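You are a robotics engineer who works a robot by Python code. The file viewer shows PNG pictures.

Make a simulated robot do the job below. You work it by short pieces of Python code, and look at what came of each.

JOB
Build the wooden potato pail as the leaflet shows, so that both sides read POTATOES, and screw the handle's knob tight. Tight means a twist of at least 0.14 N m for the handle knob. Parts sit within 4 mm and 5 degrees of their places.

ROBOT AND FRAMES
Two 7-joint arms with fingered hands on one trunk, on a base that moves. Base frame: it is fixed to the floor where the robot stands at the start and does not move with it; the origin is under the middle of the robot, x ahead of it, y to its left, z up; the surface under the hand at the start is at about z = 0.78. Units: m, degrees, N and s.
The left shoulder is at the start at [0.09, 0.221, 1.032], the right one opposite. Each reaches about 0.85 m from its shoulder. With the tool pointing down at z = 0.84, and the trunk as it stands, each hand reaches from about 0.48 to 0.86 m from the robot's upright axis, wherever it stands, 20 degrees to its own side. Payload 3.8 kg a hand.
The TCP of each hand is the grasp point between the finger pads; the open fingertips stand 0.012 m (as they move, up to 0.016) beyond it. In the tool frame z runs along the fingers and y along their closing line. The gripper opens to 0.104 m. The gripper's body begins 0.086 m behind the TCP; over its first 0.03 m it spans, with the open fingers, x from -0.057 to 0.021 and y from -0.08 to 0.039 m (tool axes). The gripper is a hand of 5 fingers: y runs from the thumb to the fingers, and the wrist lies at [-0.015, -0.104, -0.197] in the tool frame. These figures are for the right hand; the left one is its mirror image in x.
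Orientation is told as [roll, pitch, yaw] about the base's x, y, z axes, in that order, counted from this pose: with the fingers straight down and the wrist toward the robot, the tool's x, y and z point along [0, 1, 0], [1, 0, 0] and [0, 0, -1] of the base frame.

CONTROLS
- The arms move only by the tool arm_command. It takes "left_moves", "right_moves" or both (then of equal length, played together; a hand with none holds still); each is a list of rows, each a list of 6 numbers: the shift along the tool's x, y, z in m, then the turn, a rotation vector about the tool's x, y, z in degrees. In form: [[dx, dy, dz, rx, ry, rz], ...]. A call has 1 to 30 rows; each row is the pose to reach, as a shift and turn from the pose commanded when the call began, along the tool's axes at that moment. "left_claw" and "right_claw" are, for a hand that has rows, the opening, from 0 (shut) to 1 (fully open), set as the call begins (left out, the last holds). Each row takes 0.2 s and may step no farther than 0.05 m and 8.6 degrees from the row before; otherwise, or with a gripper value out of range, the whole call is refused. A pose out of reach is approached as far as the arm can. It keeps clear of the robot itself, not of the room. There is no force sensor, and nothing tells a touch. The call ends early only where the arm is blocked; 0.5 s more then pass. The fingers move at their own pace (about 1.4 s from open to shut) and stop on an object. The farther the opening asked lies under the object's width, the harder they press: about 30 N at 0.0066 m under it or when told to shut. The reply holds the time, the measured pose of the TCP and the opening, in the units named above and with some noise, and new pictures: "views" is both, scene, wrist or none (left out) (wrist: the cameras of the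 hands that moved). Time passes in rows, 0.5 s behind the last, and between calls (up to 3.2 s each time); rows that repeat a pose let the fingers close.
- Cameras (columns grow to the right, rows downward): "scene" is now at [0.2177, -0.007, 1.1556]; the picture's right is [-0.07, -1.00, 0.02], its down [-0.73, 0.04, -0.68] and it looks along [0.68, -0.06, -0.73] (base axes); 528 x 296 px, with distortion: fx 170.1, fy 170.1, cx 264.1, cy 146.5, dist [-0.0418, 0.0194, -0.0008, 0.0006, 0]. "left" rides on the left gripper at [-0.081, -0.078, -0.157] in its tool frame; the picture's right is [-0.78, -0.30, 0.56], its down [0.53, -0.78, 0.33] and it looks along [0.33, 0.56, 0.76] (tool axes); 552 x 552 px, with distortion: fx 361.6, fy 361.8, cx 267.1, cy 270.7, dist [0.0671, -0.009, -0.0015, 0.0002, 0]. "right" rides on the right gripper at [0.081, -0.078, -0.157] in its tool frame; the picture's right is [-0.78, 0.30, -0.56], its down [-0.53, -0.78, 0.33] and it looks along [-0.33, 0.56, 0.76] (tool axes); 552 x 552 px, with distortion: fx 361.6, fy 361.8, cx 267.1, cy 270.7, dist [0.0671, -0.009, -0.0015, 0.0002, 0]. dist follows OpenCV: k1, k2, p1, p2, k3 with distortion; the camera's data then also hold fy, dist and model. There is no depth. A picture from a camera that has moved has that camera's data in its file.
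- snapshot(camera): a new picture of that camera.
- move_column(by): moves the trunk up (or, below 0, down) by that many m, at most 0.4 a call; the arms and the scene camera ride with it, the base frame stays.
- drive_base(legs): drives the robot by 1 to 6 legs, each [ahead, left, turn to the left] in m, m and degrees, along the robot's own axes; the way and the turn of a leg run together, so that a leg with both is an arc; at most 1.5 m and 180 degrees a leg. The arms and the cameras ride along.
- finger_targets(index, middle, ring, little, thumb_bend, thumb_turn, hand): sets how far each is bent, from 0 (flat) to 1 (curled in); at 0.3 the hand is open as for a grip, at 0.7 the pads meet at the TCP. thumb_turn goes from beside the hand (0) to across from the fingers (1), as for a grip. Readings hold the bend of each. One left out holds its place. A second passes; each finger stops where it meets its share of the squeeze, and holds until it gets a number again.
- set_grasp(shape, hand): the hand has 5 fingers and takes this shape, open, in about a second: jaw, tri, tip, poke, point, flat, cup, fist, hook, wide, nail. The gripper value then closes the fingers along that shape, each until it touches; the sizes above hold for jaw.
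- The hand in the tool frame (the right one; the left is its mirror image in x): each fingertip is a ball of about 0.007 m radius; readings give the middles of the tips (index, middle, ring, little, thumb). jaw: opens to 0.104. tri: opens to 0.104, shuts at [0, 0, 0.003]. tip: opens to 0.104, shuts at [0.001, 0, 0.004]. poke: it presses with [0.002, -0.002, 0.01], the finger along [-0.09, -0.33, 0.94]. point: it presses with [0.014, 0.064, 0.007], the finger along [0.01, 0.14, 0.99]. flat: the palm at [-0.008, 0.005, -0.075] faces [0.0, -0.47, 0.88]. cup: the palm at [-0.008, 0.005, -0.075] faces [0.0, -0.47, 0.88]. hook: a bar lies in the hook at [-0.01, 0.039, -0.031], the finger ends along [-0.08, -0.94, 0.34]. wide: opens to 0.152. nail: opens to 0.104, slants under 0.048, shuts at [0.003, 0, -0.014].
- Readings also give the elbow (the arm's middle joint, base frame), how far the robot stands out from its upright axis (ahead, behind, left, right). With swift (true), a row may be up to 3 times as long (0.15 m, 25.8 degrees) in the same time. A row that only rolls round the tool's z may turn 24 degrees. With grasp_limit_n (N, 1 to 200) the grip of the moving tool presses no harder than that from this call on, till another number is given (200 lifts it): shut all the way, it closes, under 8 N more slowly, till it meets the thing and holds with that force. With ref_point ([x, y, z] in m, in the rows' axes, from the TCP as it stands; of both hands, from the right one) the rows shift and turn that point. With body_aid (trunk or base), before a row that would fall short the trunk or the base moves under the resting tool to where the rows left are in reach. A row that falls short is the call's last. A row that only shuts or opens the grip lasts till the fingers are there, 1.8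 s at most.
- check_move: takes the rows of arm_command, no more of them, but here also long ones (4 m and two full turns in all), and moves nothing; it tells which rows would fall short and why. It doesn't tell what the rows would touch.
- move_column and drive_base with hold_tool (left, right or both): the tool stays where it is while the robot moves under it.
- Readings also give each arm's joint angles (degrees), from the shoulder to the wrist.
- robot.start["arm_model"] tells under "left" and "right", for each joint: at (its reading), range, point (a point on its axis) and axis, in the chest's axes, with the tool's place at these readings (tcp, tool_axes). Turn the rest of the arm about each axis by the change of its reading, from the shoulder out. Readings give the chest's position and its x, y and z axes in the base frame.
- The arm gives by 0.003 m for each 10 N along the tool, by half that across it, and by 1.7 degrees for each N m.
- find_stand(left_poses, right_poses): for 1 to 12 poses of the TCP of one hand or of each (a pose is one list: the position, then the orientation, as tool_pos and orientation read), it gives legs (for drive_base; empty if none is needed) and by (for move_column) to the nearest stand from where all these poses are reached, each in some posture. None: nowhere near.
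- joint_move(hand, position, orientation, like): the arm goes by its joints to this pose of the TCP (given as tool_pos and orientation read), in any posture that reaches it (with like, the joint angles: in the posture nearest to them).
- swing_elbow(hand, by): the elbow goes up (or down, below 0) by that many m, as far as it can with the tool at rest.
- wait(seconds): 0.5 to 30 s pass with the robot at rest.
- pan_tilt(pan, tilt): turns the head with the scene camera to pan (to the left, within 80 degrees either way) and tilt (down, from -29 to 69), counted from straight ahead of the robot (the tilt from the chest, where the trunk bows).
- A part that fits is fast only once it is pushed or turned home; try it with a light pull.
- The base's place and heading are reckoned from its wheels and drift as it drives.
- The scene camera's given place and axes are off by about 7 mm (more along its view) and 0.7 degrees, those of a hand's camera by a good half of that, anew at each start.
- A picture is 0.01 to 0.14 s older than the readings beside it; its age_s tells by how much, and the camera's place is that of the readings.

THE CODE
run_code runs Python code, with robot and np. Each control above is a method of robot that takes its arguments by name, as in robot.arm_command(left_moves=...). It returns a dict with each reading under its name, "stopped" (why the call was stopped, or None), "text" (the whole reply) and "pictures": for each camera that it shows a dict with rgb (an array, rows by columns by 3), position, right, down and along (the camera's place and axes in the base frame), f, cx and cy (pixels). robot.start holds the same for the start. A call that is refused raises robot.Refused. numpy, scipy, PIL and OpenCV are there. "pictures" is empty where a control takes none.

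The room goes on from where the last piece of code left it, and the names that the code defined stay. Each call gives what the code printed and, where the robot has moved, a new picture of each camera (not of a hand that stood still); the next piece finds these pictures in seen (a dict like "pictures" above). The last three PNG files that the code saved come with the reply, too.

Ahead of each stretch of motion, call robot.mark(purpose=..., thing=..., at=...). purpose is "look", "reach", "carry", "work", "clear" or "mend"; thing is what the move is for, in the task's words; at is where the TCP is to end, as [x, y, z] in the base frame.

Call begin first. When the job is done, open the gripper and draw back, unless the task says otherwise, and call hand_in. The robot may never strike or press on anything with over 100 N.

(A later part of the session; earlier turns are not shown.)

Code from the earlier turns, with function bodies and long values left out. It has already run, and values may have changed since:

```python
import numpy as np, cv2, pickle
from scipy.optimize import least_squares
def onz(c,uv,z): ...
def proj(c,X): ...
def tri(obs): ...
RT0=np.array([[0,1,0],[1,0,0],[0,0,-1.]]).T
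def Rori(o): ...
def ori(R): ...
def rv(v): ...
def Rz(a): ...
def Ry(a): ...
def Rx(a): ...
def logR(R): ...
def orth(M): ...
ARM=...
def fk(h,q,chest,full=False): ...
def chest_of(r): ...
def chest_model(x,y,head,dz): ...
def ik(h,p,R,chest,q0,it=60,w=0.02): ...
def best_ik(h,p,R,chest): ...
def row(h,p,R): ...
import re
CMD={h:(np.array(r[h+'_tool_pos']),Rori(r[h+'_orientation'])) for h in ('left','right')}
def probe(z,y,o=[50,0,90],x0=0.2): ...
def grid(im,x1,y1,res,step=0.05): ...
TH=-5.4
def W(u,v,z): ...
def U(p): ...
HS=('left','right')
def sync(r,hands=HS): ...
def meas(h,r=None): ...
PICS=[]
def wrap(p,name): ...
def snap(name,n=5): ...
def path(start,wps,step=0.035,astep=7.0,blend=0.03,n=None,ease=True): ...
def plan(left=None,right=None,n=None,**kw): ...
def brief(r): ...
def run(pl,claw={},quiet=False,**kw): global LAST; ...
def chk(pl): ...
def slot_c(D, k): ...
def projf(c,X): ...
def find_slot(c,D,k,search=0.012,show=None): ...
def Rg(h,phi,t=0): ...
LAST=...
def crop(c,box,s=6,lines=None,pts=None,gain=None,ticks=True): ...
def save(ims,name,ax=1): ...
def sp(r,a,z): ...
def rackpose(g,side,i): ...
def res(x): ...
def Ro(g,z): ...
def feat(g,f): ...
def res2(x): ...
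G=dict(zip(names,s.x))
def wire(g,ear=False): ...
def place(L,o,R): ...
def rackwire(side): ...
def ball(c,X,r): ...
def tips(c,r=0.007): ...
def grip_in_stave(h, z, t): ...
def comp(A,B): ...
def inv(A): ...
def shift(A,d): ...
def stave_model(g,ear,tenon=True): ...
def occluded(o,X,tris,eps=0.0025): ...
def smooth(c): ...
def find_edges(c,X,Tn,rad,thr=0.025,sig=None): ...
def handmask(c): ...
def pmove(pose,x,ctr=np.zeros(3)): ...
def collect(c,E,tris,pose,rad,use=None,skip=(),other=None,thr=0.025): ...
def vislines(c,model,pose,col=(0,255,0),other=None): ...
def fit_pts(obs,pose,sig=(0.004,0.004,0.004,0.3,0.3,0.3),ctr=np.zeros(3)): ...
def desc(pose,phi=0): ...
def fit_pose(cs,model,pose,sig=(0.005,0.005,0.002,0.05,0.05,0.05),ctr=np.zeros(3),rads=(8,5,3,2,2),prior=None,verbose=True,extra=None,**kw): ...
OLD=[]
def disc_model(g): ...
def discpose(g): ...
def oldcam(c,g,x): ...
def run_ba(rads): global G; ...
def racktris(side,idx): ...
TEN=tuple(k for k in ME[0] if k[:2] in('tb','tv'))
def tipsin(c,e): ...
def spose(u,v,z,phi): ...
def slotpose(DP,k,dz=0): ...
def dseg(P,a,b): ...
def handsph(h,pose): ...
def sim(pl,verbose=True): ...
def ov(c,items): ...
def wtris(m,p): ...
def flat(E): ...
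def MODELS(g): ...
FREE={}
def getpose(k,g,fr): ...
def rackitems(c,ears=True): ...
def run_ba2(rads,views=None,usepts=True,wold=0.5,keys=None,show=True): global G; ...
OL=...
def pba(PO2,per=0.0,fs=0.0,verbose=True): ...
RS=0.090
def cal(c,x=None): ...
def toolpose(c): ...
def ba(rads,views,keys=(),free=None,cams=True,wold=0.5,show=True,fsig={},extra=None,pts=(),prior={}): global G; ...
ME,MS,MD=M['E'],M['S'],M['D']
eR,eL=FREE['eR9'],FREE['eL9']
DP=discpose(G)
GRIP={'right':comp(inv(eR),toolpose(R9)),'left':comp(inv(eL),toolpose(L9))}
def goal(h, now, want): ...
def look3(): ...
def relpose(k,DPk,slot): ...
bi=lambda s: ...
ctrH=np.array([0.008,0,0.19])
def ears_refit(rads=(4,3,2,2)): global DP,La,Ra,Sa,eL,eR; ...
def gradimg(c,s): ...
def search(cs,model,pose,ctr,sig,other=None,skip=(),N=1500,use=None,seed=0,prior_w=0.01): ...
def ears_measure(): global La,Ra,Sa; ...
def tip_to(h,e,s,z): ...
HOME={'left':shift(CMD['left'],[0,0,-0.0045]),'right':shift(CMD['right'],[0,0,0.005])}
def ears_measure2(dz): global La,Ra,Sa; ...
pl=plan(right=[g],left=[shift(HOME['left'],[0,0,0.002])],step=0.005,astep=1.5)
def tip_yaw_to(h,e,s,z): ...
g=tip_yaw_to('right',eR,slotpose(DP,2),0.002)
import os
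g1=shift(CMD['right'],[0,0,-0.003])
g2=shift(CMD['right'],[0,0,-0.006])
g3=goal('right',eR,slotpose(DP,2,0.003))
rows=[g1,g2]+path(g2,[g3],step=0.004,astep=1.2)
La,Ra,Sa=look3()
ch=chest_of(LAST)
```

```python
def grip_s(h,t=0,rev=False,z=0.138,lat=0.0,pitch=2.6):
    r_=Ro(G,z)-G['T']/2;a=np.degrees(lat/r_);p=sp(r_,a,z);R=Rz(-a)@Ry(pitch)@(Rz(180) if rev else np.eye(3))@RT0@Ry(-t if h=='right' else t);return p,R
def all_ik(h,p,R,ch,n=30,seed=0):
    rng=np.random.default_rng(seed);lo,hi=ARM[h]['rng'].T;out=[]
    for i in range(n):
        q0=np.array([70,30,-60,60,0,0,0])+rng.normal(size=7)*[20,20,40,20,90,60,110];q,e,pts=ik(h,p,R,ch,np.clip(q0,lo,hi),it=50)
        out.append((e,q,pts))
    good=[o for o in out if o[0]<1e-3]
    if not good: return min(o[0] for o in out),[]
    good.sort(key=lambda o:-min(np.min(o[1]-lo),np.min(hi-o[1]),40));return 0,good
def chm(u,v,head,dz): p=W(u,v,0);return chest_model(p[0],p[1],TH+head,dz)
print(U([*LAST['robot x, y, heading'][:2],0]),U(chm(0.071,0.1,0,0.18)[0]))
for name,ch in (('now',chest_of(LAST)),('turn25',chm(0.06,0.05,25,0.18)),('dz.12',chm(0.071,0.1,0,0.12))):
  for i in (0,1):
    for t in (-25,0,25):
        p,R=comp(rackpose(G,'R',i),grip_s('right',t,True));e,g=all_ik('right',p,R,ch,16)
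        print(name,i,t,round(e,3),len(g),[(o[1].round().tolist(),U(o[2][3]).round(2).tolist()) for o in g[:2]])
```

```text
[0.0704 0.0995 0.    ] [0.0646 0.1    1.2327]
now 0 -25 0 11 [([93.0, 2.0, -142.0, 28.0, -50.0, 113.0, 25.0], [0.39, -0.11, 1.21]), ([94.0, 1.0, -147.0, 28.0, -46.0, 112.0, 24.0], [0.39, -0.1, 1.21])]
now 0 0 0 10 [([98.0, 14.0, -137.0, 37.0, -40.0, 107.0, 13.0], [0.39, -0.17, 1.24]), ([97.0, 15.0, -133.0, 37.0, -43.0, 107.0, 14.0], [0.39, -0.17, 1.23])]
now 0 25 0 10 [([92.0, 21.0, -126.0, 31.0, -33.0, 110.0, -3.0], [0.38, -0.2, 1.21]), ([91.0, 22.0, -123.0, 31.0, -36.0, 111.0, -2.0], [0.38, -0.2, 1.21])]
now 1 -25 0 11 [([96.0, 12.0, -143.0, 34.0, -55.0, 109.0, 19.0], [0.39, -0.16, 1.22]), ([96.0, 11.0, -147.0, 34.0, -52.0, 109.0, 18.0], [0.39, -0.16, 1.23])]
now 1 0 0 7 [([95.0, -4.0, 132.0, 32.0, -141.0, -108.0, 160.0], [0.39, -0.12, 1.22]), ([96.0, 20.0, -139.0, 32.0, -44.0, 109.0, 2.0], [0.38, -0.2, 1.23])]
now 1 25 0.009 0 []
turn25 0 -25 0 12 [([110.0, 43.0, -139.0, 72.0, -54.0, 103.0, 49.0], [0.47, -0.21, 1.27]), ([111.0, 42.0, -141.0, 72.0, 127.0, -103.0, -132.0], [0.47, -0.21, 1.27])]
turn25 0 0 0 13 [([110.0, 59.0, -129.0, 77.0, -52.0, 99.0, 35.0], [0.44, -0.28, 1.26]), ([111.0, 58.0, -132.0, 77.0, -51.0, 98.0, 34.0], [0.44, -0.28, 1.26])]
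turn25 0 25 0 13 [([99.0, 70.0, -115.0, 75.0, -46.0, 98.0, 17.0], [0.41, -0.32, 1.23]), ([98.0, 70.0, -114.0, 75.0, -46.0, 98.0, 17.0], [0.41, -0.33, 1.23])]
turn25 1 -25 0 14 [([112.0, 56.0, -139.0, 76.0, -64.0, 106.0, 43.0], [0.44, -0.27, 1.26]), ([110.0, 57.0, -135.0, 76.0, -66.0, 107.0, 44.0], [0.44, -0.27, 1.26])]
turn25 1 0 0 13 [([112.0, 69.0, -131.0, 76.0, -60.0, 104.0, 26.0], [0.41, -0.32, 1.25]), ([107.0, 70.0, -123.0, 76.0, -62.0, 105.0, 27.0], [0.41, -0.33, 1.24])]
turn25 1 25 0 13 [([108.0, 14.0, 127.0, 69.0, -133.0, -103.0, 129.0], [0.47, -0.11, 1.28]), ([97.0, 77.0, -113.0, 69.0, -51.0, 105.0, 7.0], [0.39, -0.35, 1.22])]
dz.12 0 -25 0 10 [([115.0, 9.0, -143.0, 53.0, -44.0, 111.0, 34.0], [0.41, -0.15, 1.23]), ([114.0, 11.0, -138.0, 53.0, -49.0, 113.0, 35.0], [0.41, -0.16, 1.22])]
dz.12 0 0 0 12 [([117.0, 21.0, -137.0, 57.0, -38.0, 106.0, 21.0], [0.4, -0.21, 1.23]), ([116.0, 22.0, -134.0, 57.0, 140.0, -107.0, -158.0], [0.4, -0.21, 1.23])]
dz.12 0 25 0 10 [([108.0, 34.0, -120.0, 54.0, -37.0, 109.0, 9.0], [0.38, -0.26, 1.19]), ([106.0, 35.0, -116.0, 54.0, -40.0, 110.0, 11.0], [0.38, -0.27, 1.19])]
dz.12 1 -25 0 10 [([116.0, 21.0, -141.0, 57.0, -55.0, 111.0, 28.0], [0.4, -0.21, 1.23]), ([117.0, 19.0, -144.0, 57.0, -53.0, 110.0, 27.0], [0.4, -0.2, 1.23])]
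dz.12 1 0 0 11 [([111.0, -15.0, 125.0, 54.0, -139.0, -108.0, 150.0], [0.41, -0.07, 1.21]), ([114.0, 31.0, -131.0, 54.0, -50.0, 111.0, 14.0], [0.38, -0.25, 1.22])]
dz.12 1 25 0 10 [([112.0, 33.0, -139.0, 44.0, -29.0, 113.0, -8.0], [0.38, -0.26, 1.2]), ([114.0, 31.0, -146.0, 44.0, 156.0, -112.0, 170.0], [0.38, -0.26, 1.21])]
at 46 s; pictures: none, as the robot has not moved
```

```python
robot.mark(purpose="carry",thing="right ear stave: set down",at=list(CMD['right'][0]-[0,0,0.004]))
r=run({'right':[shift(CMD['right'],[0,0,-0.002]),shift(CMD['right'],[0,0,-0.004])]},quiet=True)
robot.mark(purpose="clear",thing="both ear staves",at=list(CMD['right'][0]))
r=run({h:[CMD[h]] for h in HS},claw={'left':0.36,'right':0.36})
for h in HS: print(np.array(r[h+'_fingertips'])[[0,1,4]].tolist())
La,Ra,Sa=look3()
for k,s in (('eR',2),('eL',6)): FREE[k]=search([La,Ra],ME,slotpose(DP,s),np.zeros(3),[0.0004,0.0004,0.0004,0.01,0.04,0.015],skip=TEN)
ears_refit()
```

```text
left uvz [0.7496 0.208  1.0028] err mm [ 0.1 -1.2  0.8] deg [-0.1  0.2 -0.1] open 0.0378 q [ 72.  32. -65.  72.  80. -50. -82.] elb [0.35 0.46 1.15]
right uvz [0.7501 0.0497 0.9965] err mm [ 0.2 -0.3 -0.2] deg [-0.  -0.1 -0.2] open 0.0397 q [ 75.  16. -59.  52.  78. -65. -82.] elb [ 0.38 -0.17  1.16]
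[[-0.0093, 0.0264, 0.0037], [0.0088, 0.0262, 0.0029], [0.0014, -0.027, 0.0023]]
[[0.0091, 0.0276, 0.004], [-0.0083, 0.0249, 0.0039], [-0.0001, -0.0272, 0.003]]
[('l', 55, 0.23, 0.6), ('r', 56, 0.19, 0.9), ('s', 57, 0.32, 0.2)]
D1 uvz [0.7467 0.127  0.8035] rot(n,t,z) [-0.   0.  -0.4] sd [0.4 0.4 0.2] [0.  0.  0.1]
eR uvz [0.7458 0.037  0.8046] rot(n,t,z) [-0.   2.9 89.4] sd [0.4 0.5 0.3] [0.1 0.1 0.2]
eL uvz [0.7471 0.2172 0.8043] rot(n,t,z) [ -0.    2.3 -90.5] sd [0.4 0.5 0.3] [0.1 0.1 0.1]
eR tip in slot frame mm [ -0.4   0.2 -11.4] shoulder [0.3 0.2 1.1] rot [-0.   2.9 -0.2]
eL tip in slot frame mm [ -0.3  -0.3 -11.7] shoulder [ 0.2 -0.3  0.8] rot [ 0.   2.3 -0.1]
at 48 s; pictures: scene, right, left, a.png
```

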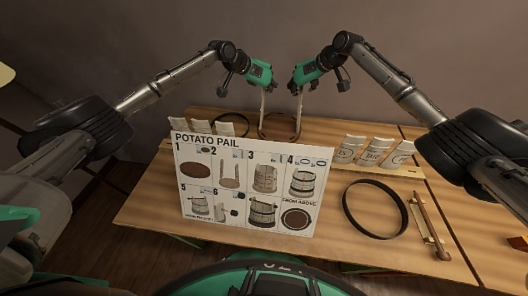

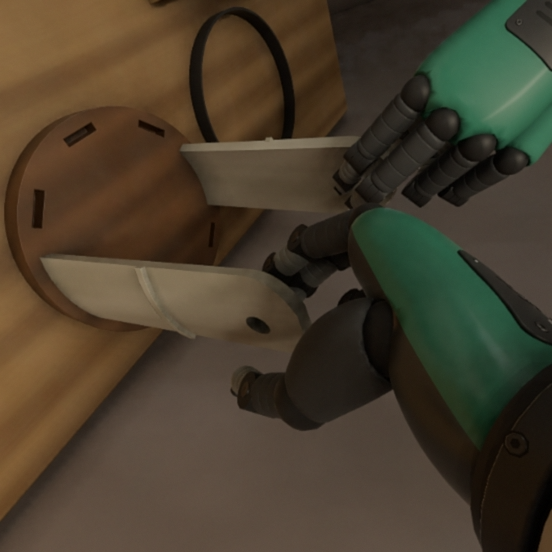

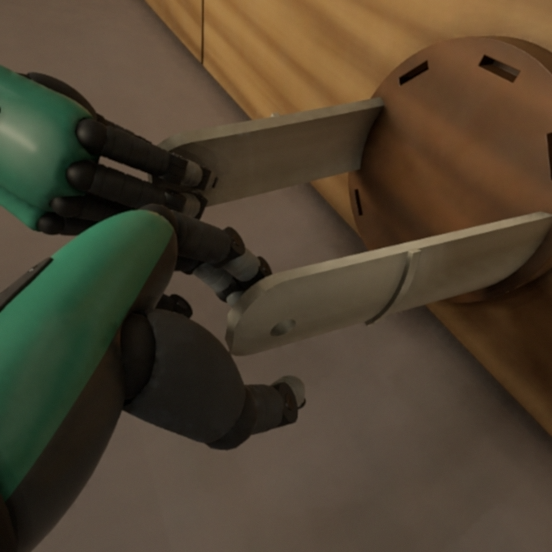

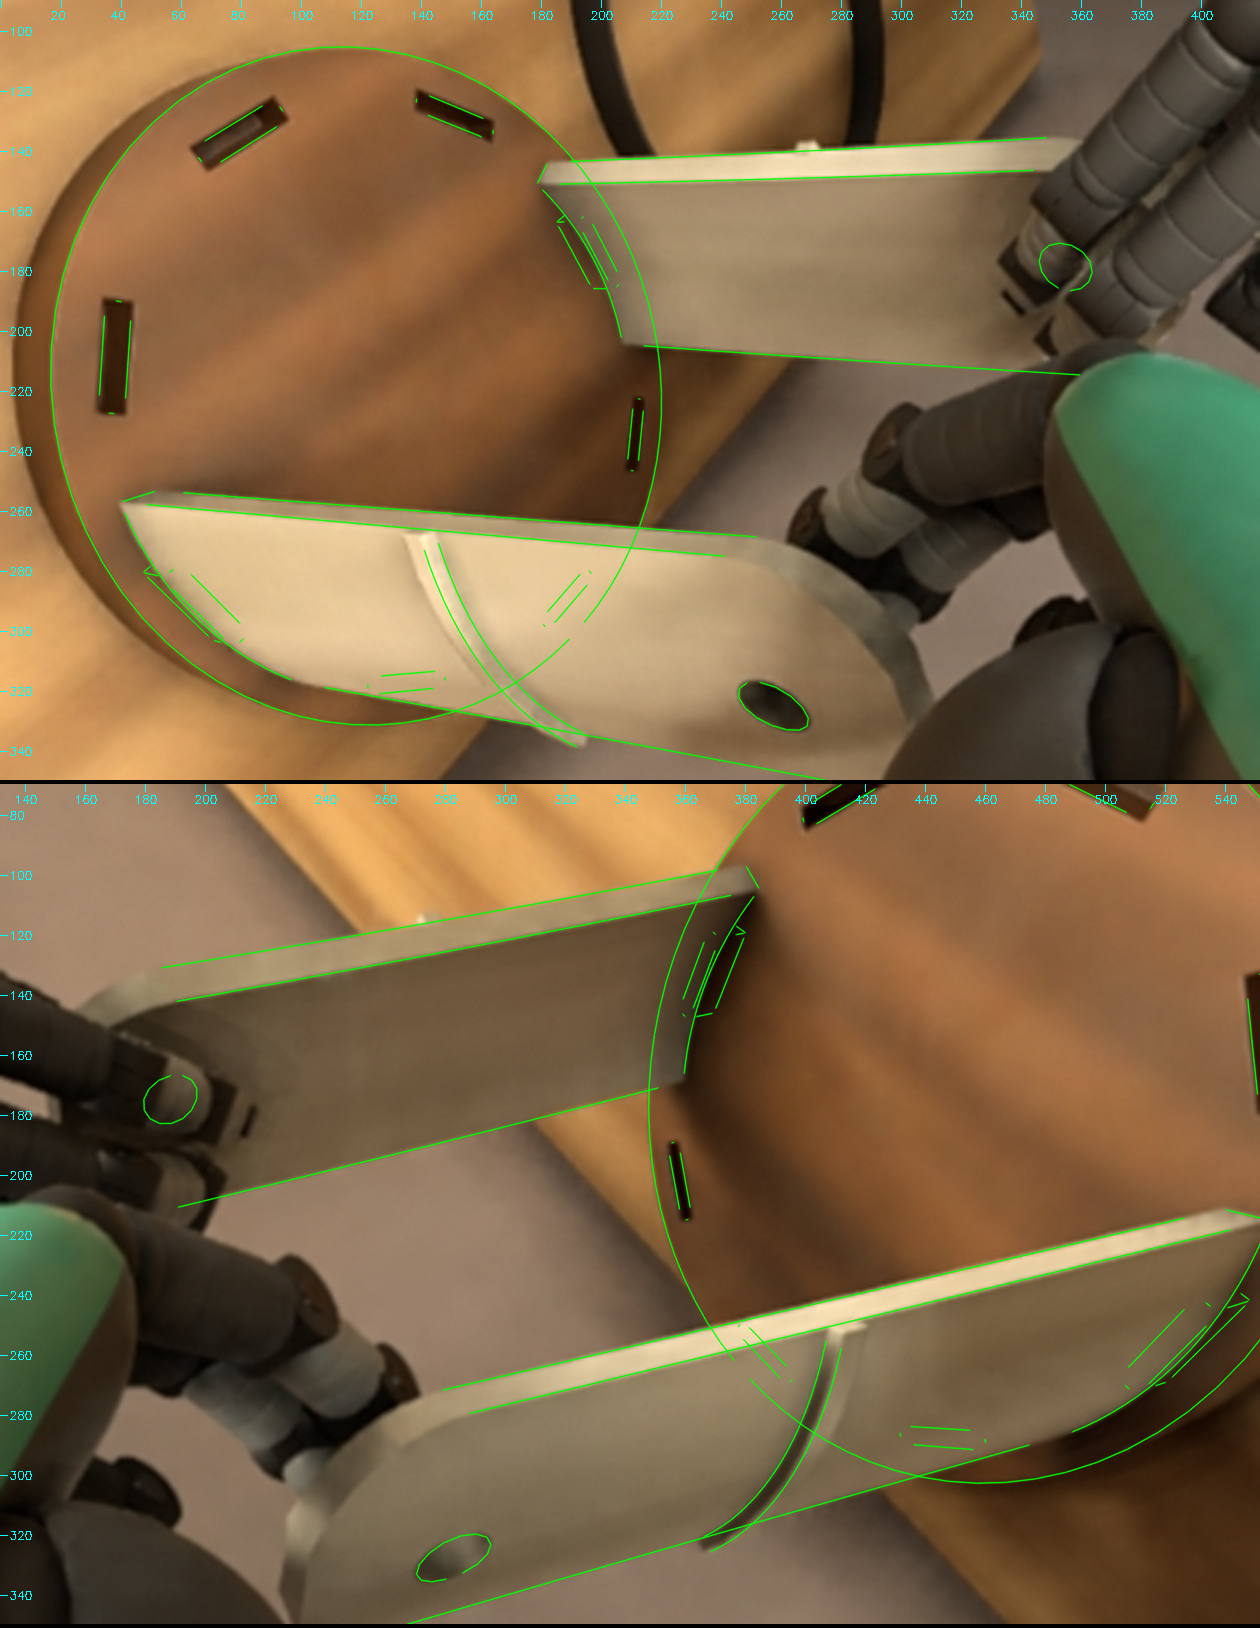

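```python
pl={}
for h,k,s in (('left','eL',6),('right','eR',2)):
    c=La if h=='left' else Ra;up_=slotpose(DP,s);t=tipsin(c,up_);print(h,(t*1e3).round(1).tolist())
    # inner face of the upright ear at the fingers' height
    gap=min(np.hypot(RS-a[0],a[1])*-1+(Ro(G,a[2])-G['T'])-0.007 for a in t[:2]);print('gap to upright',gap)
    o=-up_[1][:,0];g=CMD[h];d=gap-0.002;zt=-g[1][:,2]
    pl[h]=[shift(g,o*d*0.4),shift(g,o*d*0.75),shift(g,o*d),shift(g,o*d),shift(g,o*d*0.6+zt*0.01),shift(g,o*d*0.3+zt*0.03),shift(g,o*d*0.3+zt*0.055+[0,0,0.005]),shift(g,o*d*0.3+zt*0.07+[0,0,0.015])]
sim(pl)
robot.mark(purpose="mend",thing="both ear staves: stand upright",at=list(pl['right'][3][0]))
r=run(pl)
La,Ra,Sa=look3()
for k,s in (('eR',2),('eL',6)): FREE[k]=search([La,Ra],ME,slotpose(DP,s),np.zeros(3),[0.0004,0.0004,0.0004,0.01,0.04,0.015],skip=TEN)
ears_refit();os.remove('a.png')
```

```text
left [[32.5, -4.8, 185.9], [35.4, 7.8, 198.7], [-18.1, 5.7, 203.0]]
gap to upright 0.012233887472385067
right [[38.1, 5.0, 180.7], [38.8, -10.1, 189.8], [-13.5, -8.9, 196.0]]
gap to upright 0.017545535895804695
left 8 rows; ik err 0.0001 q [ 75.  40. -64.  88.  78. -56. -70.] elbow [0.33 0.49 1.17] {'upper': (0.113, 0), 'fore': (0.078, 3), 'hand': (0.092, 6), 'wall': (0.103, 2)}
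right 8 rows; ik err 0.0001 q [ 78.  22. -58.  68.  78. -72. -71.] elbow [ 0.37 -0.2   1.18] {'upper': (0.158, 0), 'fore': (0.127, 0), 'hand': (0.135, 5), 'wall': (0.096, 0)}
hand-hand 0.034
left uvz [0.7018 0.2085 1.0707] err mm [0.4 1.3 3.1] deg [-0.1  0.2 -0.1] open 0.0368 q [ 76.  40. -64.  89.  79. -56. -70.] elb [0.33 0.49 1.17]
right uvz [0.7156 0.0509 1.0721] err mm [ 1.8 -1.3  0.8] deg [-0.1  0.  -0.3] open 0.0378 q [ 79.  22. -59.  68.  78. -71. -70.] elb [ 0.37 -0.2   1.18]
[('l', 58, 0.22, 0.6), ('r', 59, 0.18, 0.8), ('s', 60, 0.33, 0.2)]
D1 uvz [0.7466 0.1263 0.8034] rot(n,t,z) [-0.   0.  -0.4] sd [0.5 0.5 0.2] [0.  0.  0.1]
eR uvz [0.7459 0.0363 0.8046] rot(n,t,z) [-0.1  2.6 89.4] sd [0.5 0.5 0.4] [0.1 0.1 0.2]
eL uvz [0.7471 0.2166 0.8035] rot(n,t,z) [  0.    0.  -90.5] sd [0.5 0.5 0.4] [0.1 0.1 0.2]
eR tip in slot frame mm [ -0.3   0.1 -11.4] shoulder [0.3 0.1 1.1] rot [-0.1  2.6 -0.2]
eL tip in slot frame mm [  0.1  -0.2 -12.4] shoulder [ 0.1 -0.2  0.1] rot [ 0.   0.  -0.1]
at 51 s; pictures: scene, right, left
```

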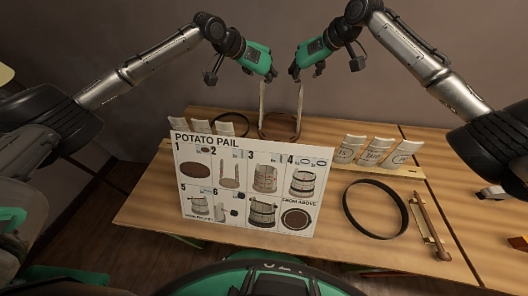

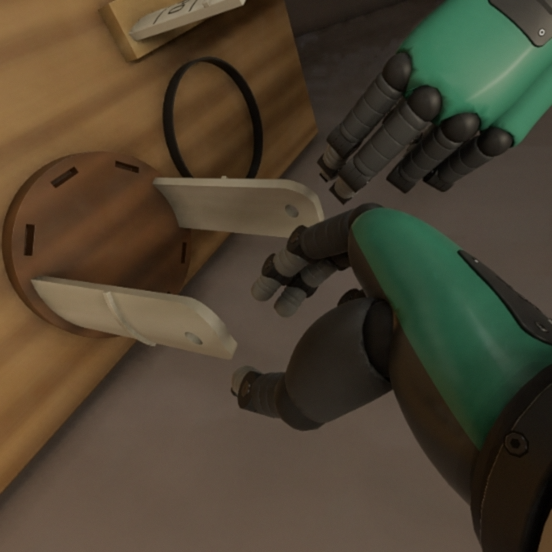

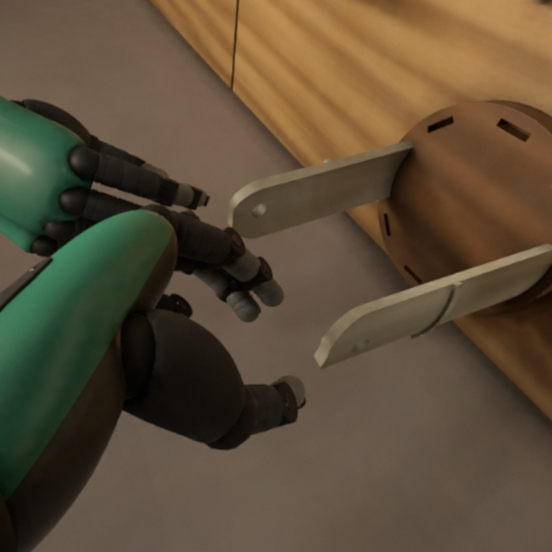

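```python
def C_(nm): return oldcam(OL[nm],G,None)
save([crop(C_(n),(0,y,60,y+130),4) for n,y in (('R0',190),('R1',255),('R2',275),('R3',330),('R4',310))],'a.png')
save([crop(C_('L4'),(310,420,420,520),5),crop(C_('L1'),(260,390,330,450),5),crop(C_('L2'),(285,390,355,450),5)],'b.png')
save([crop(C_('L0'),(460,205,505,250),7),crop(C_('L1'),(478,262,523,307),7),crop(C_('L5'),(310,380,355,425),7),crop(C_('L8'),(300,375,345,420),7)],'c.png')
```

```text
at 51 s; pictures: a.png, b.png, c.png
```

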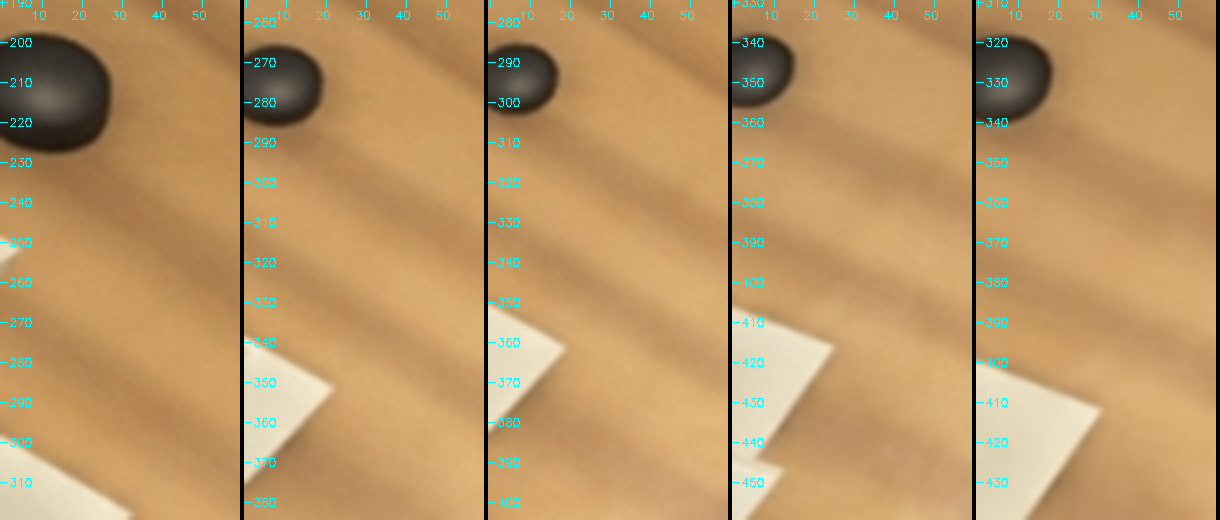

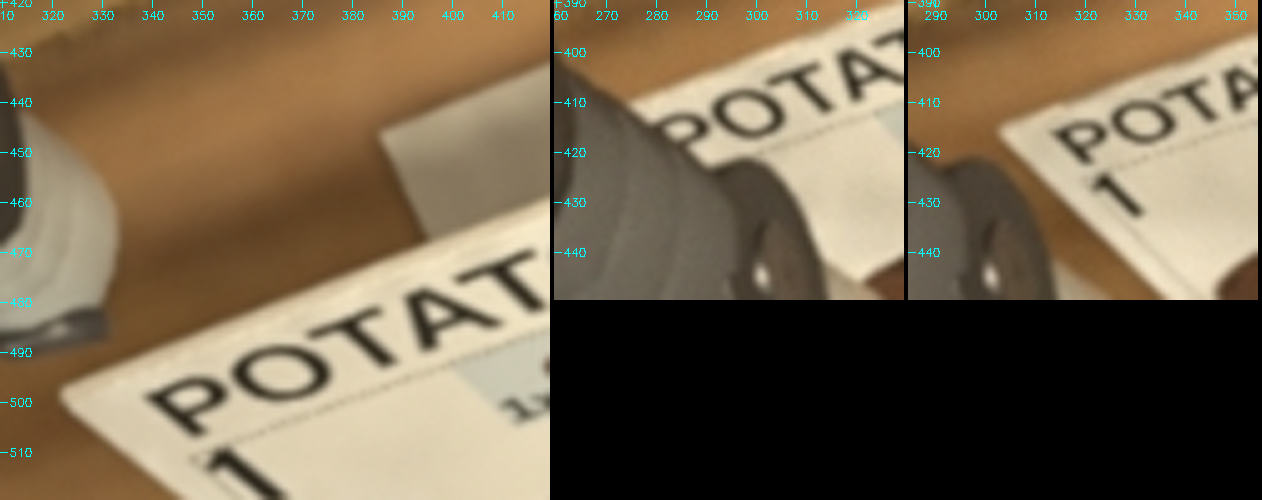

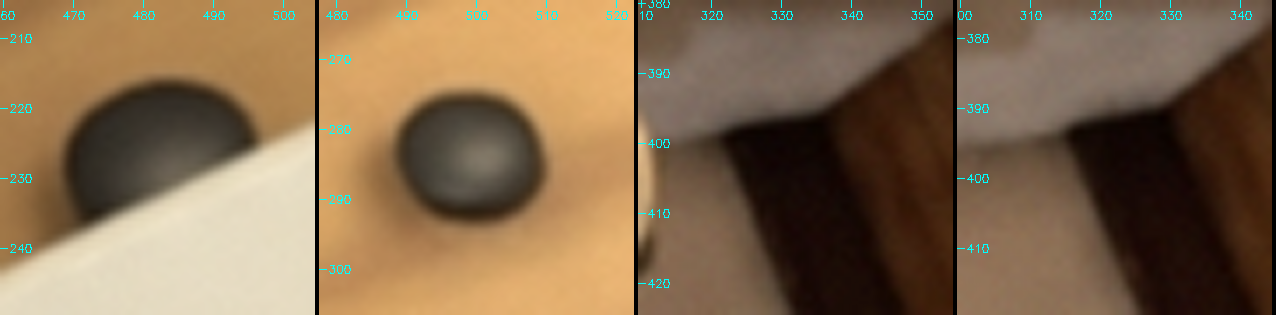

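```python
def T_(o): X,e=tri(o);return U(X).round(4),[a.tolist() for a in e]
S0c,S1c,S2c,S4c=[oldcam(c,G,None) for c in (OLD[6],OLD[7],OLD[8],PICS[2])]
print('plate R',T_([(C_('R0'),(33.5,317.5)),(C_('R1'),(22,351.3)),(C_('R2'),(19.3,361.2)),(C_('R3'),(25.3,416)),(C_('R4'),(31.2,411.7))]))
print('top R',T_([(C_('R0'),(5,251.5)),(C_('R3'),(12.7,446.3)),(C_('R4'),(18.5,449.5)),(S0c,(288,85)),(S1c,(304.5,136))]))
print('top L',T_([(C_('L4'),(321,498.7)),(C_('L2'),(302.3,415.3)),(S1c,(176,115)),(S4c,(169.5,130))]))
print('plate L',U(onz(C_('L4'),(385.3,446),0.783)))
print('knob',T_([(C_('L1'),(499.2,284)),(C_('L0'),(482.5,227.5)),(C_('R0'),(10.5,212.6)),(C_('R1'),(7.5,275.7)),(C_('R4'),(6,329))]))
print('wall foot',U(onz(C_('L5'),[(336.5,395.3),(355,381)],0.0)),U(onz(C_('L8'),[(329.5,390),(344.5,378)],0.0)))
def ring(r,z,n=72): a=np.linspace(0,2*np.pi,n);return np.c_[r*np.cos(a),r*np.sin(a),np.full(n,z)]
Rl=cal(Ra)
H2=dict(u=0.735,v=0.355,r=0.092,h=0.016,t=0.003);H1=dict(u=0.425,v=-0.222,r=0.099,h=0.024,t=0.003)
def hoop_edges(H,c,pose=None):
    # silhouette edges of a hoop (origin at its lower rim): outer top, inner top, outer bottom on the near side, inner bottom on the far side
    o,R=pose or (W(H['u'],H['v'],H.get('z',0.78)),np.eye(3));cam=R.T@(np.array(c['position'])-o);a=np.linspace(0,2*np.pi,120,endpoint=False);n=np.c_[np.cos(a),np.sin(a),0*a];tg=np.c_[-np.sin(a),np.cos(a),0*a]
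    kk=H.get('k',0.0)*H['h'];fo=((cam-n*H['r'])*n).sum(1)>0;ro,ri=H['r']+H['t']/2,H['r']-H['t']/2
    X=np.where(fo[:,None],n*ro,n*(ro-kk)+[0,0,H['h']]);Y=np.where(fo[:,None],n*(ri-kk)+[0,0,H['h']],n*ri)
    return np.vstack([X,Y])@R.T+o,np.vstack([tg,tg])@R.T
def fit_hoop(H,cs,keys=('u','v','r','h','t'),rads=(8,5,3,2,2),oth=None):
    H=dict(H)
    for rad in rads:
        ob=[]
        for c in cs:
            X,Tn=hoop_edges(H,c);q,n,ok,w=find_edges(c,X,Tn,rad,0.12);qi=np.clip(np.nan_to_num(q),0,[c['rgb'].shape[1]-1,c['rgb'].shape[0]-1]).astype(int);ok&=~handmask(c)[qi[:,1],qi[:,0]]
            if oth is not None:ok&=~occluded(np.array(c['position']),X,oth)
            ob.append((q,n,ok))
        def f(y):
            h=dict(H);h.update({k:H[k]+v*0.005 for k,v in zip(keys,y)})
            return np.concatenate([((projf(c,hoop_edges(h,c)[0])-q)*n).sum(1)[ok] for c,(q,n,ok) in zip(cs,ob)]+[y*0.5])
        s=least_squares(f,np.zeros(len(keys)),loss='cauchy',f_scale=0.7);H.update({k:H[k]+v*0.005 for k,v in zip(keys,s.x)})
    print({k:round(float(v),4) for k,v in H.items()},np.median(np.abs(s.fun)).round(2),len(s.fun));return H
oth=np.vstack([racktris('L',[0,1]),wtris(ME,slotpose(DP,6))])
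H2=fit_hoop(H2,[C_('L4'),C_('L1'),Rl],oth=oth,rads=(10,8,5,3,2,2));H1=fit_hoop(H1,[C_('R0'),C_('R1'),C_('R2'),C_('R4')],rads=(10,8,5,3,2,2))
def hp(c,H): X,_=hoop_edges(H,c);return list(X[::2])
save([crop(Rl,(150,45,280,200),4,pts=hp(Rl,H2)),crop(C_('R1'),(20,385,195,552),4,pts=hp(C_('R1'),H1))],'a.png')
```

```text
plate R (array([ 0.4886, -0.015 ,  0.785 ]), [[-0.5, 0.0], [0.2, -0.1], [0.2, -0.1], [-0.1, -0.1], [-0.0, 0.2]])
top R (array([ 0.4487, -0.0149,  1.0418]), [[1.2, 1.2], [-0.1, 0.1], [0.8, 0.2], [-0.9, -0.4], [0.1, 0.1]])
top L (array([0.4514, 0.4082, 1.039 ]), [[0.2, -1.2], [0.3, 0.1], [-0.7, -0.4], [0.5, 0.4]])
plate L [0.4917 0.4049 0.783 ]
knob (array([0.5669, 0.0732, 0.7923]), [[0.0, -0.5], [0.3, 1.1], [0.5, -0.8], [0.1, -0.1], [-0.2, 0.4]])
wall foot [[0.8852 1.6553 0.    ]
 [0.889  1.5159 0.    ]] [[0.8847 1.6605 0.    ]
 [0.8867 1.5473 0.    ]]
{'u': 0.7275, 'v': 0.3586, 'r': 0.0915, 'h': 0.0163, 't': 0.0017} 0.19 582
{'u': 0.4163, 'v': -0.2201, 'r': 0.0969, 'h': 0.0277, 't': 0.0} 0.29 748
at 51 s; pictures: a.png
```

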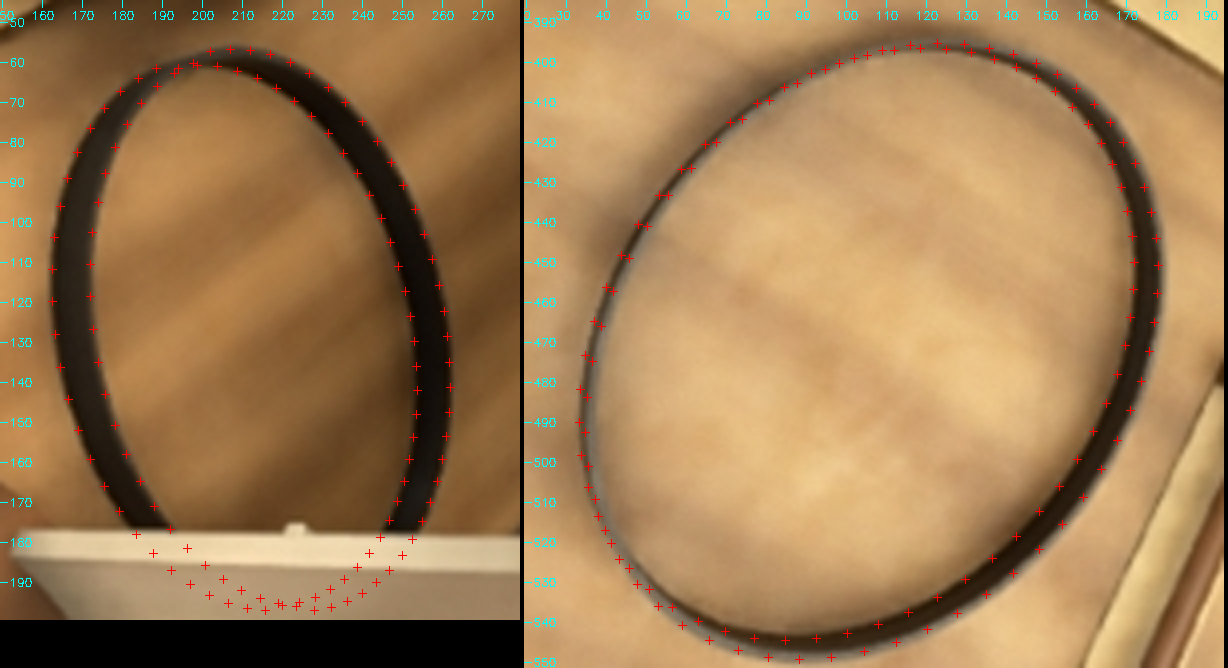

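```python
LF=np.array([W(0.451,0.409,1.041),W(0.449,-0.016,1.042),W(0.298,-0.014,0.782),W(0.300,0.407,0.782)]);LFT=np.array([LF[[0,1,2]],LF[[0,2,3]]])
LFG=np.array([LF[3]+(LF[2]-LF[3])*a+((LF[0]+(LF[1]-LF[0])*a)-(LF[3]+(LF[2]-LF[3])*a))*b for a in np.linspace(0,1,30) for b in np.linspace(0,1,14)])
h='right';up_=slotpose(DP,2);t=tipsin(Ra,up_);print((t*1e3).round(1).tolist())
mid=t[:2].mean(0);o=-up_[1][:,0]
# fingers 10 mm under the ear's top, centred on it
g0=shift(CMD[h],up_[1]@np.array([0.037-mid[0],-0.001-mid[1],0.207-mid[2]]));t0=t+np.array([0.037,-0.001,0.207])-mid
gap=min((Ro(G,a[2])-G['T'])-np.hypot(RS-a[0],a[1])-0.007 for a in t0[:2]);print(gap,(t0*1e3).round(1).tolist())
d=gap+0.0005;zt=-g0[1][:,2]
rows=path(CMD[h],[shift(g0,[0,0,0.025]),g0],step=0.02)+[shift(g0,o*d*a) for a in (0.35,0.6,0.8,0.93,1,1)]+[shift(g0,o*(d-0.004)),shift(g0,o*(d-0.008)+[0,0,0.008]),shift(g0,o*(d-0.008)+[0,0,0.025]+zt*0.005),shift(g0,o*(d-0.008)+[0,0,0.045]+zt*0.015)]
robot.mark(purpose="mend",thing="right ear stave: stand upright",at=list(shift(g0,o*d)[0]))
r=run({h:rows})
La,Ra,Sa=look3()
for k,s in (('eR',2),('eL',6)): FREE[k]=search([La,Ra],ME,slotpose(DP,s),np.zeros(3),[0.0004,0.0004,0.0004,0.01,0.04,0.015],skip=TEN)
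ears_refit();os.remove('a.png')
```

```text
[[38.8, 39.8, 254.1], [40.9, 24.9, 263.4], [-11.5, 26.1, 269.6]]
0.014689279053082031 [[35.9, 6.4, 202.4], [38.1, -8.4, 211.6], [-14.3, -7.3, 217.9]]
left uvz [0.7018 0.2084 1.0706] err mm [0.4 1.2 3. ] deg [-0.1  0.2 -0.1] open 0.0368 q [ 76.  40. -64.  89.  79. -56. -70.] elb [0.33 0.49 1.17]
right uvz [0.7386 0.0428 1.0791] err mm [-0.8 -0.5  1.7] deg [-0.1  0.1 -0.2] open 0.0378 q [ 81.  19. -57.  59.  78. -72. -76.] elb [ 0.38 -0.19  1.18]
[('l', 61, 0.25, 0.5), ('r', 62, 0.15, 0.4), ('s', 63, 0.38, 0.2)]
D1 uvz [0.7465 0.1266 0.8034] rot(n,t,z) [-0.   0.  -0.5] sd [0.5 0.5 0.2] [0.  0.  0.1]
eR uvz [0.7457 0.0365 0.8043] rot(n,t,z) [-0.1 -0.1 89.4] sd [0.5 0.5 0.4] [0.1 0.1 0.2]
eL uvz [0.7468 0.2168 0.8037] rot(n,t,z) [  0.    0.1 -90.5] sd [0.5 0.5 0.4] [0.1 0.1 0.2]
eR tip in slot frame mm [  0.3   0.1 -11.7] shoulder [0.2 0.1 0.9] rot [-0.1 -0.1 -0.1]
eL tip in slot frame mm [  0.1  -0.4 -12.2] shoulder [ 0.1 -0.4  0.3] rot [ 0.   0.1 -0.1]
at 54 s; pictures: scene, right
```

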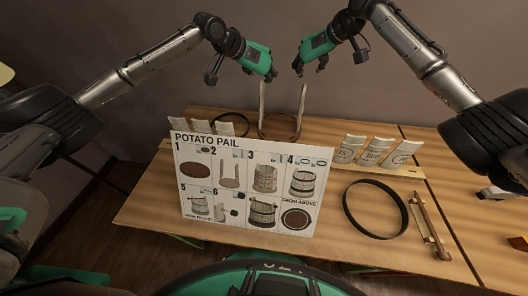

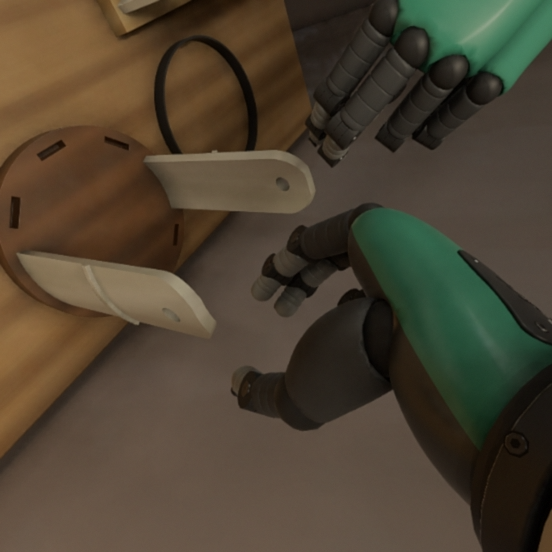

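```python
def chest_model(x,y,head,dz):
    pitch=150.6*max(0.33-dz,0)**2;Rc=Rz(head)@Ry(pitch)
    hip=np.array([x,y,0.766+dz*1.0])+Rz(head)@np.array([-0.029,0,0]);return hip+Rc@np.array([0,0,0.29]),Rc
def arm_clear(h,pts): return min(dseg(LFG,pts[1],pts[3]).min()-0.055,dseg(LFG,pts[3],pts[5]).min()-0.045,np.linalg.norm(LFG-pts[3],axis=1).min()-0.075)
def rate(h,pose,ch,n=14,branch=True):
    e,g=all_ik(h,pose[0],pose[1],ch,n);lo,hi=ARM[h]['rng'].T
    if not g:return 'no %.3f'%e
    out=[]
    for _,q,pts in g:
        if q[5]>0: q=q.copy();q[5]*=-1;q[4]=(q[4]+360)%360-180;q[6]=(q[6]+360)%360-180
        m=min(np.min(q-lo),np.min(hi-q));out.append((min(m,arm_clear(h,pts)*400,25),round(m),round(arm_clear(h,pts),3),q.round().astype(int).tolist()))
    out.sort(key=lambda a:-a[0]);return out[0][1:]
for ub,dz in ((0.07,0.06),(0.12,0.08),(0.15,0.08)):
    ch=chm(ub,0.11,0,dz);print('--',ub,dz)
    for nm,h,pose in (('pick ES R','right',comp(rackpose(G,'R',0),grip_s('right',-10,True))),('pick TATO R','right',comp(rackpose(G,'R',1),grip_s('right',-10,True))),
        ('put 5','right',comp(slotpose(DP,5),grip_s('right',-10,True))),('put 4','right',comp(slotpose(DP,4),grip_s('right',-10,True))),('put 4 high','right',comp(slotpose(DP,4,0.17),grip_s('right',-10,True))),
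        ('put 3','left',comp(slotpose(DP,3),grip_s('left',-10,True))),('put 1','left',comp(slotpose(DP,1),grip_s('left',-10))),('put 7','right',comp(slotpose(DP,7),grip_s('right',-10))),('put 0','left',comp(slotpose(DP,0),grip_s('left',0)))):
        print(nm,rate(h,pose,ch))
```

```text
-- 0.07 0.06
pick ES R (1, np.float64(0.155), [125, 23, -132, 62, 136, -114, -150])
pick TATO R (1, np.float64(0.197), [128, 29, -140, 61, 132, -114, -161])
put 5 no 0.025
put 4 (17, np.float64(0.049), [115, -5, -130, 32, 116, -44, 41])
put 4 high no 0.017
put 3 no 0.018
put 1 (27, np.float64(0.054), [115, 4, -103, 71, 72, -88, 116])
put 7 (19, np.float64(0.061), [115, -4, -104, 63, 74, -88, 116])
put 0 (30, np.float64(0.096), [128, 21, -117, 92, 81, -61, 75])
-- 0.12 0.08
pick ES R (9, np.float64(0.181), [128, 28, -136, 78, 137, -106, -144])
pick TATO R (3, np.float64(0.219), [127, 40, -133, 77, 126, -112, -151])
put 5 (23, np.float64(0.039), [101, 0, -94, 34, 113, -52, -15])
put 4 (34, np.float64(0.076), [100, 11, -90, 58, 64, -58, 58])
put 4 high (28, np.float64(0.126), [119, 5, -94, 44, 86, -66, 46])
put 3 (30, np.float64(0.007), [98, 7, -86, 41, 105, -55, -15])
put 1 (25, np.float64(0.113), [126, 2, -119, 83, 86, -77, 127])
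put 7 (23, np.float64(0.083), [112, 0, -104, 76, 72, -91, 125])
put 0 (37, np.float64(0.1), [120, 27, -110, 103, 71, -68, 82])
-- 0.15 0.08
pick ES R (10, np.float64(0.191), [129, 34, -132, 88, 135, -105, -138])
pick TATO R (5, np.float64(0.207), [130, 45, -134, 87, 125, -110, -147])
put 5 (33, np.float64(0.073), [98, 10, -87, 53, 98, -52, -2])
put 4 (40, np.float64(0.105), [100, 17, -91, 70, 62, -60, 65])
put 4 high (35, np.float64(0.143), [120, 12, -93, 59, 82, -68, 54])
put 3 (37, np.float64(0.052), [108, 14, -105, 57, 119, -45, -8])
put 1 (27, np.float64(0.118), [126, 4, -117, 91, 84, -80, 132])
put 7 (22, np.float64(0.095), [113, 2, -103, 83, 72, -93, 130])
put 0 (34, np.float64(0.09), [117, 30, -105, 110, 68, -73, 85])
at 54 s; pictures: none, as the robot has not moved
```

```python
robot.mark(purpose="reach",thing="back staves (trunk down, to come nearer)",at=list(CMD['right'][0]))
r=robot.move_column(by=-0.10,hold_tool='both');LAST=r;brief(r);print(r['trunk travel left (down, up)'],U(r['chest position']),r['chest axes'],r['stands out'])
bu,bv=U([*r['robot x, y, heading'][:2],0])[:2];print(bu,bv)
def probe(z,dv,o=[50,0,90],x0=0.22):
    rows=[row('right',W(0.55,-0.2,1.0),Rori([0,0,90+TH])),row('right',W(bu+0.3,bv-0.1,0.9),Rori([0,0,90+TH]))]
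    xs=np.arange(x0,-0.2,-0.01)[:27]
    for x in xs: rows.append(row('right',W(bu+x,bv+dv,z),Rori(np.array(o)+[0,0,TH])))
    c=robot.check_move(right_moves=rows);t=c['text'].split('\n')[0]
    m=re.search(r'\(row (\d+): (.*?); short by ([\d.]+)',t)
    return (round(float(xs[int(m.group(1))-3])+float(m.group(3)),3),int(m.group(1)),m.group(2)[:40]) if m else t
for z in (0.62,0.66,0.68,0.70,0.72,0.74,0.76,0.78,0.80,0.82,0.86,0.9):
    print(z,probe(z,0.0),probe(z,-0.06))
Sb=snap('scene');save(crop(Sb,(0,0,528,296),2.5,ticks=False),'a.png')
```

```text
left uvz [0.7014 0.2075 1.071 ] err mm [-0.   0.3  3.4] deg [-0.1  0.1 -0.1] open 0.0368 q [ 90.  41. -58.  93.  82. -68. -64.] elb [0.37 0.5  1.11]
right uvz [0.7396 0.0413 1.0794] err mm [ 0.2 -2.   2. ] deg [-0.1  0.  -0.3] open 0.0378 q [ 96.  20. -55.  64.  81. -82. -69.] elb [ 0.41 -0.2   1.13]
[-0.208, 0.249] [0.0897 0.1036 1.1341] [[0.9824, -0.0924, -0.1621], [0.0936, 0.9956, 0.0], [0.1614, -0.0151, 0.9868]] [0.693, 0.387, 0.473, 0.378]
0.07025245564239352 0.09945271477548277
0.62 (0.181, 8, "the arm would meet the robot's body") (0.182, 8, "the arm would meet the robot's body")
0.66 (0.182, 8, "the arm would meet the robot's body") (0.182, 8, "the arm would meet the robot's body")
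0.68 (0.182, 8, "the arm would meet the robot's body") (0.182, 8, "the arm would meet the robot's body")
0.7 (0.182, 8, "the arm would meet the robot's body") (0.182, 8, "the arm would meet the robot's body")
0.72 (0.179, 8, "the arm would meet the robot's body") (0.185, 7, "the arm would meet the robot's body")
0.74 (0.163, 10, "the arm would meet the robot's body") (0.169, 9, "the arm would meet the robot's body")
0.76 (-0.021, 28, "the arm would meet the robot's body") (0.145, 11, "the arm would meet the robot's body")
0.78 (-0.002, 26, "the arm would meet the robot's body") (0.121, 14, "the arm would meet the robot's body")
0.8 (0.021, 24, "the arm would meet the robot's body") (0.098, 16, "the arm would meet the robot's body")
0.82 (0.041, 22, "the arm would meet the robot's body") (0.074, 18, "the arm would meet the robot's body")
0.86 (0.065, 19, 'joint 4 at its end (1 is at the shoulder') (0.091, 17, 'joint 4 at its end (1 is at the shoulder')
0.9 (0.092, 17, 'joint 4 at its end (1 is at the shoulder') (0.118, 14, 'joint 4 at its end (1 is at the shoulder')
at 56 s; pictures: scene, a.png
```

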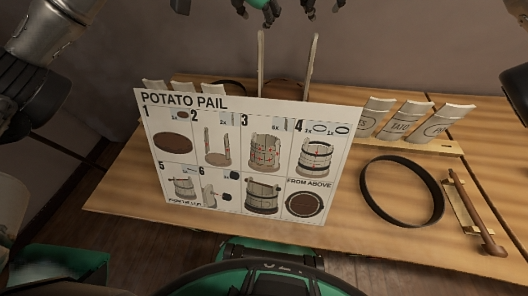

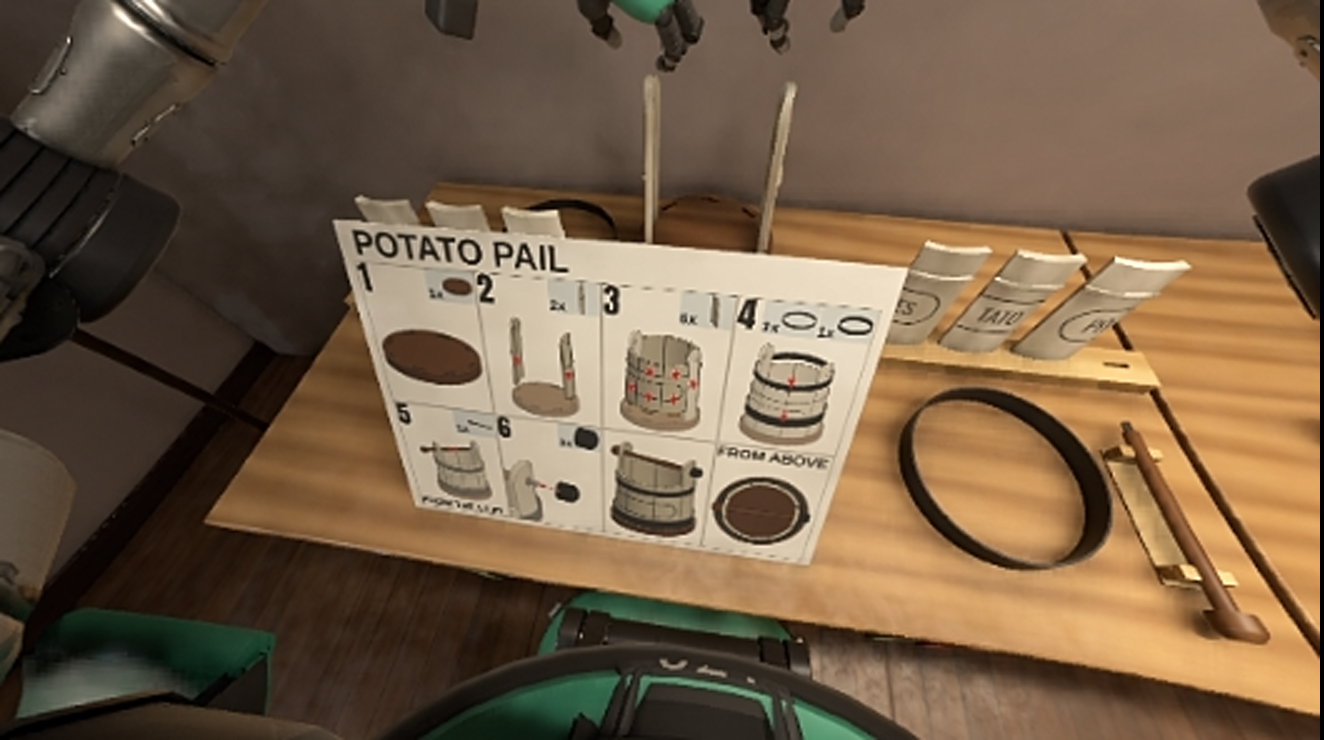

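```python
for ub,dz in ((0.125,0.04),(0.11,0.055)):
    ch=chm(ub,0.115,0,dz);print('--',ub,dz,U(ch[0]))
    for t in (-15,0):
      for nm,h,pose in (('pick ES R','right',comp(rackpose(G,'R',0),grip_s('right',t,True))),('pick ES R up','right',shift(comp(rackpose(G,'R',0),grip_s('right',t,True)),[0,0,0.03])),('pick TATO R','right',comp(rackpose(G,'R',1),grip_s('right',t,True))),
        ('put 5','right',comp(slotpose(DP,5),grip_s('right',t,True))),('put 4','right',comp(slotpose(DP,4),grip_s('right',t,True))),
        ('put 3','left',comp(slotpose(DP,3),grip_s('left',t,True))),('put 1','left',comp(slotpose(DP,1),grip_s('left',t)))):
        print(t,nm,rate(h,pose,ch,12))
save([crop(C_('R5'),(0,380,120,520),5,gain=3),crop(C_('R6'),(150,160,230,260),7,gain=3.5)],'a.png');save(crop(S2c,(130,190,420,296),5,gain=2.5),'b.png')
```

```text
-- 0.125 0.04 [0.1596 0.115  1.0889]
-15 pick ES R (5, np.float64(0.17), [138, 29, -137, 84, 138, -110, -139])
-15 pick ES R up (1, np.float64(0.18), [146, 23, -146, 83, 146, -110, -145])
-15 pick TATO R (0, np.float64(0.192), [139, 41, -137, 84, 127, -115, -147])
-15 put 5 (30, np.float64(0.05), [110, 7, -97, 43, 121, -54, -11])
-15 put 4 (41, np.float64(0.097), [109, 18, -93, 68, 71, -57, 62])
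-15 put 3 (34, np.float64(0.001), [108, 11, -92, 46, 117, -56, -11])
-15 put 1 (30, np.float64(0.099), [133, 7, -114, 92, 84, -80, 132])
0 pick ES R (6, np.float64(0.188), [137, 38, -133, 84, 141, -109, -147])
0 pick ES R up (5, np.float64(0.19), [142, 35, -137, 83, 145, -110, -148])
0 pick TATO R (1, np.float64(0.196), [138, 47, -135, 81, 132, -114, -156])
0 put 5 (29, np.float64(0.081), [122, 6, -116, 55, 121, -43, -2])
0 put 4 (32, np.float64(0.068), [113, 9, -97, 61, 68, -67, 58])
0 put 3 (22, np.float64(0.069), [126, 7, -125, 59, 133, -39, -8])
0 put 1 (17, np.float64(0.112), [138, -6, -123, 76, 103, -83, 115])
-- 0.11 0.055 [0.1383 0.115  1.1053]
-15 pick ES R (6, np.float64(0.165), [135, 24, -140, 78, 140, -109, -144])
-15 pick ES R up (1, np.float64(0.178), [140, 21, -146, 77, 145, -109, -148])
-15 pick TATO R (0, np.float64(0.205), [132, 38, -135, 78, 125, -115, -149])
-15 put 5 (21, np.float64(0.008), [102, -2, -84, 25, 112, -60, -19])
-15 put 4 (38, np.float64(0.076), [102, 15, -87, 60, 67, -57, 57])
-15 put 3 (26, np.float64(-0.01), [102, 3, -82, 31, 110, -61, -19])
-15 put 1 (28, np.float64(0.1), [130, 5, -116, 87, 83, -77, 131])
0 pick ES R (7, np.float64(0.19), [132, 34, -133, 78, 140, -108, -150])
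0 pick ES R up (5, np.float64(0.201), [138, 31, -138, 77, 145, -110, -152])
0 pick TATO R (0, np.float64(0.212), [138, 37, -147, 75, 139, -109, -164])
0 put 5 (25, np.float64(0.061), [115, 2, -113, 45, 121, -45, -8])
0 put 4 (28, np.float64(0.062), [113, 5, -106, 52, 76, -60, 55])
0 put 3 (30, np.float64(0.039), [114, 7, -111, 49, 118, -45, -9])
0 put 1 (17, np.float64(0.052), [116, 0, -102, 70, 77, -98, 112])
at 56 s; pictures: a.png, b.png
```

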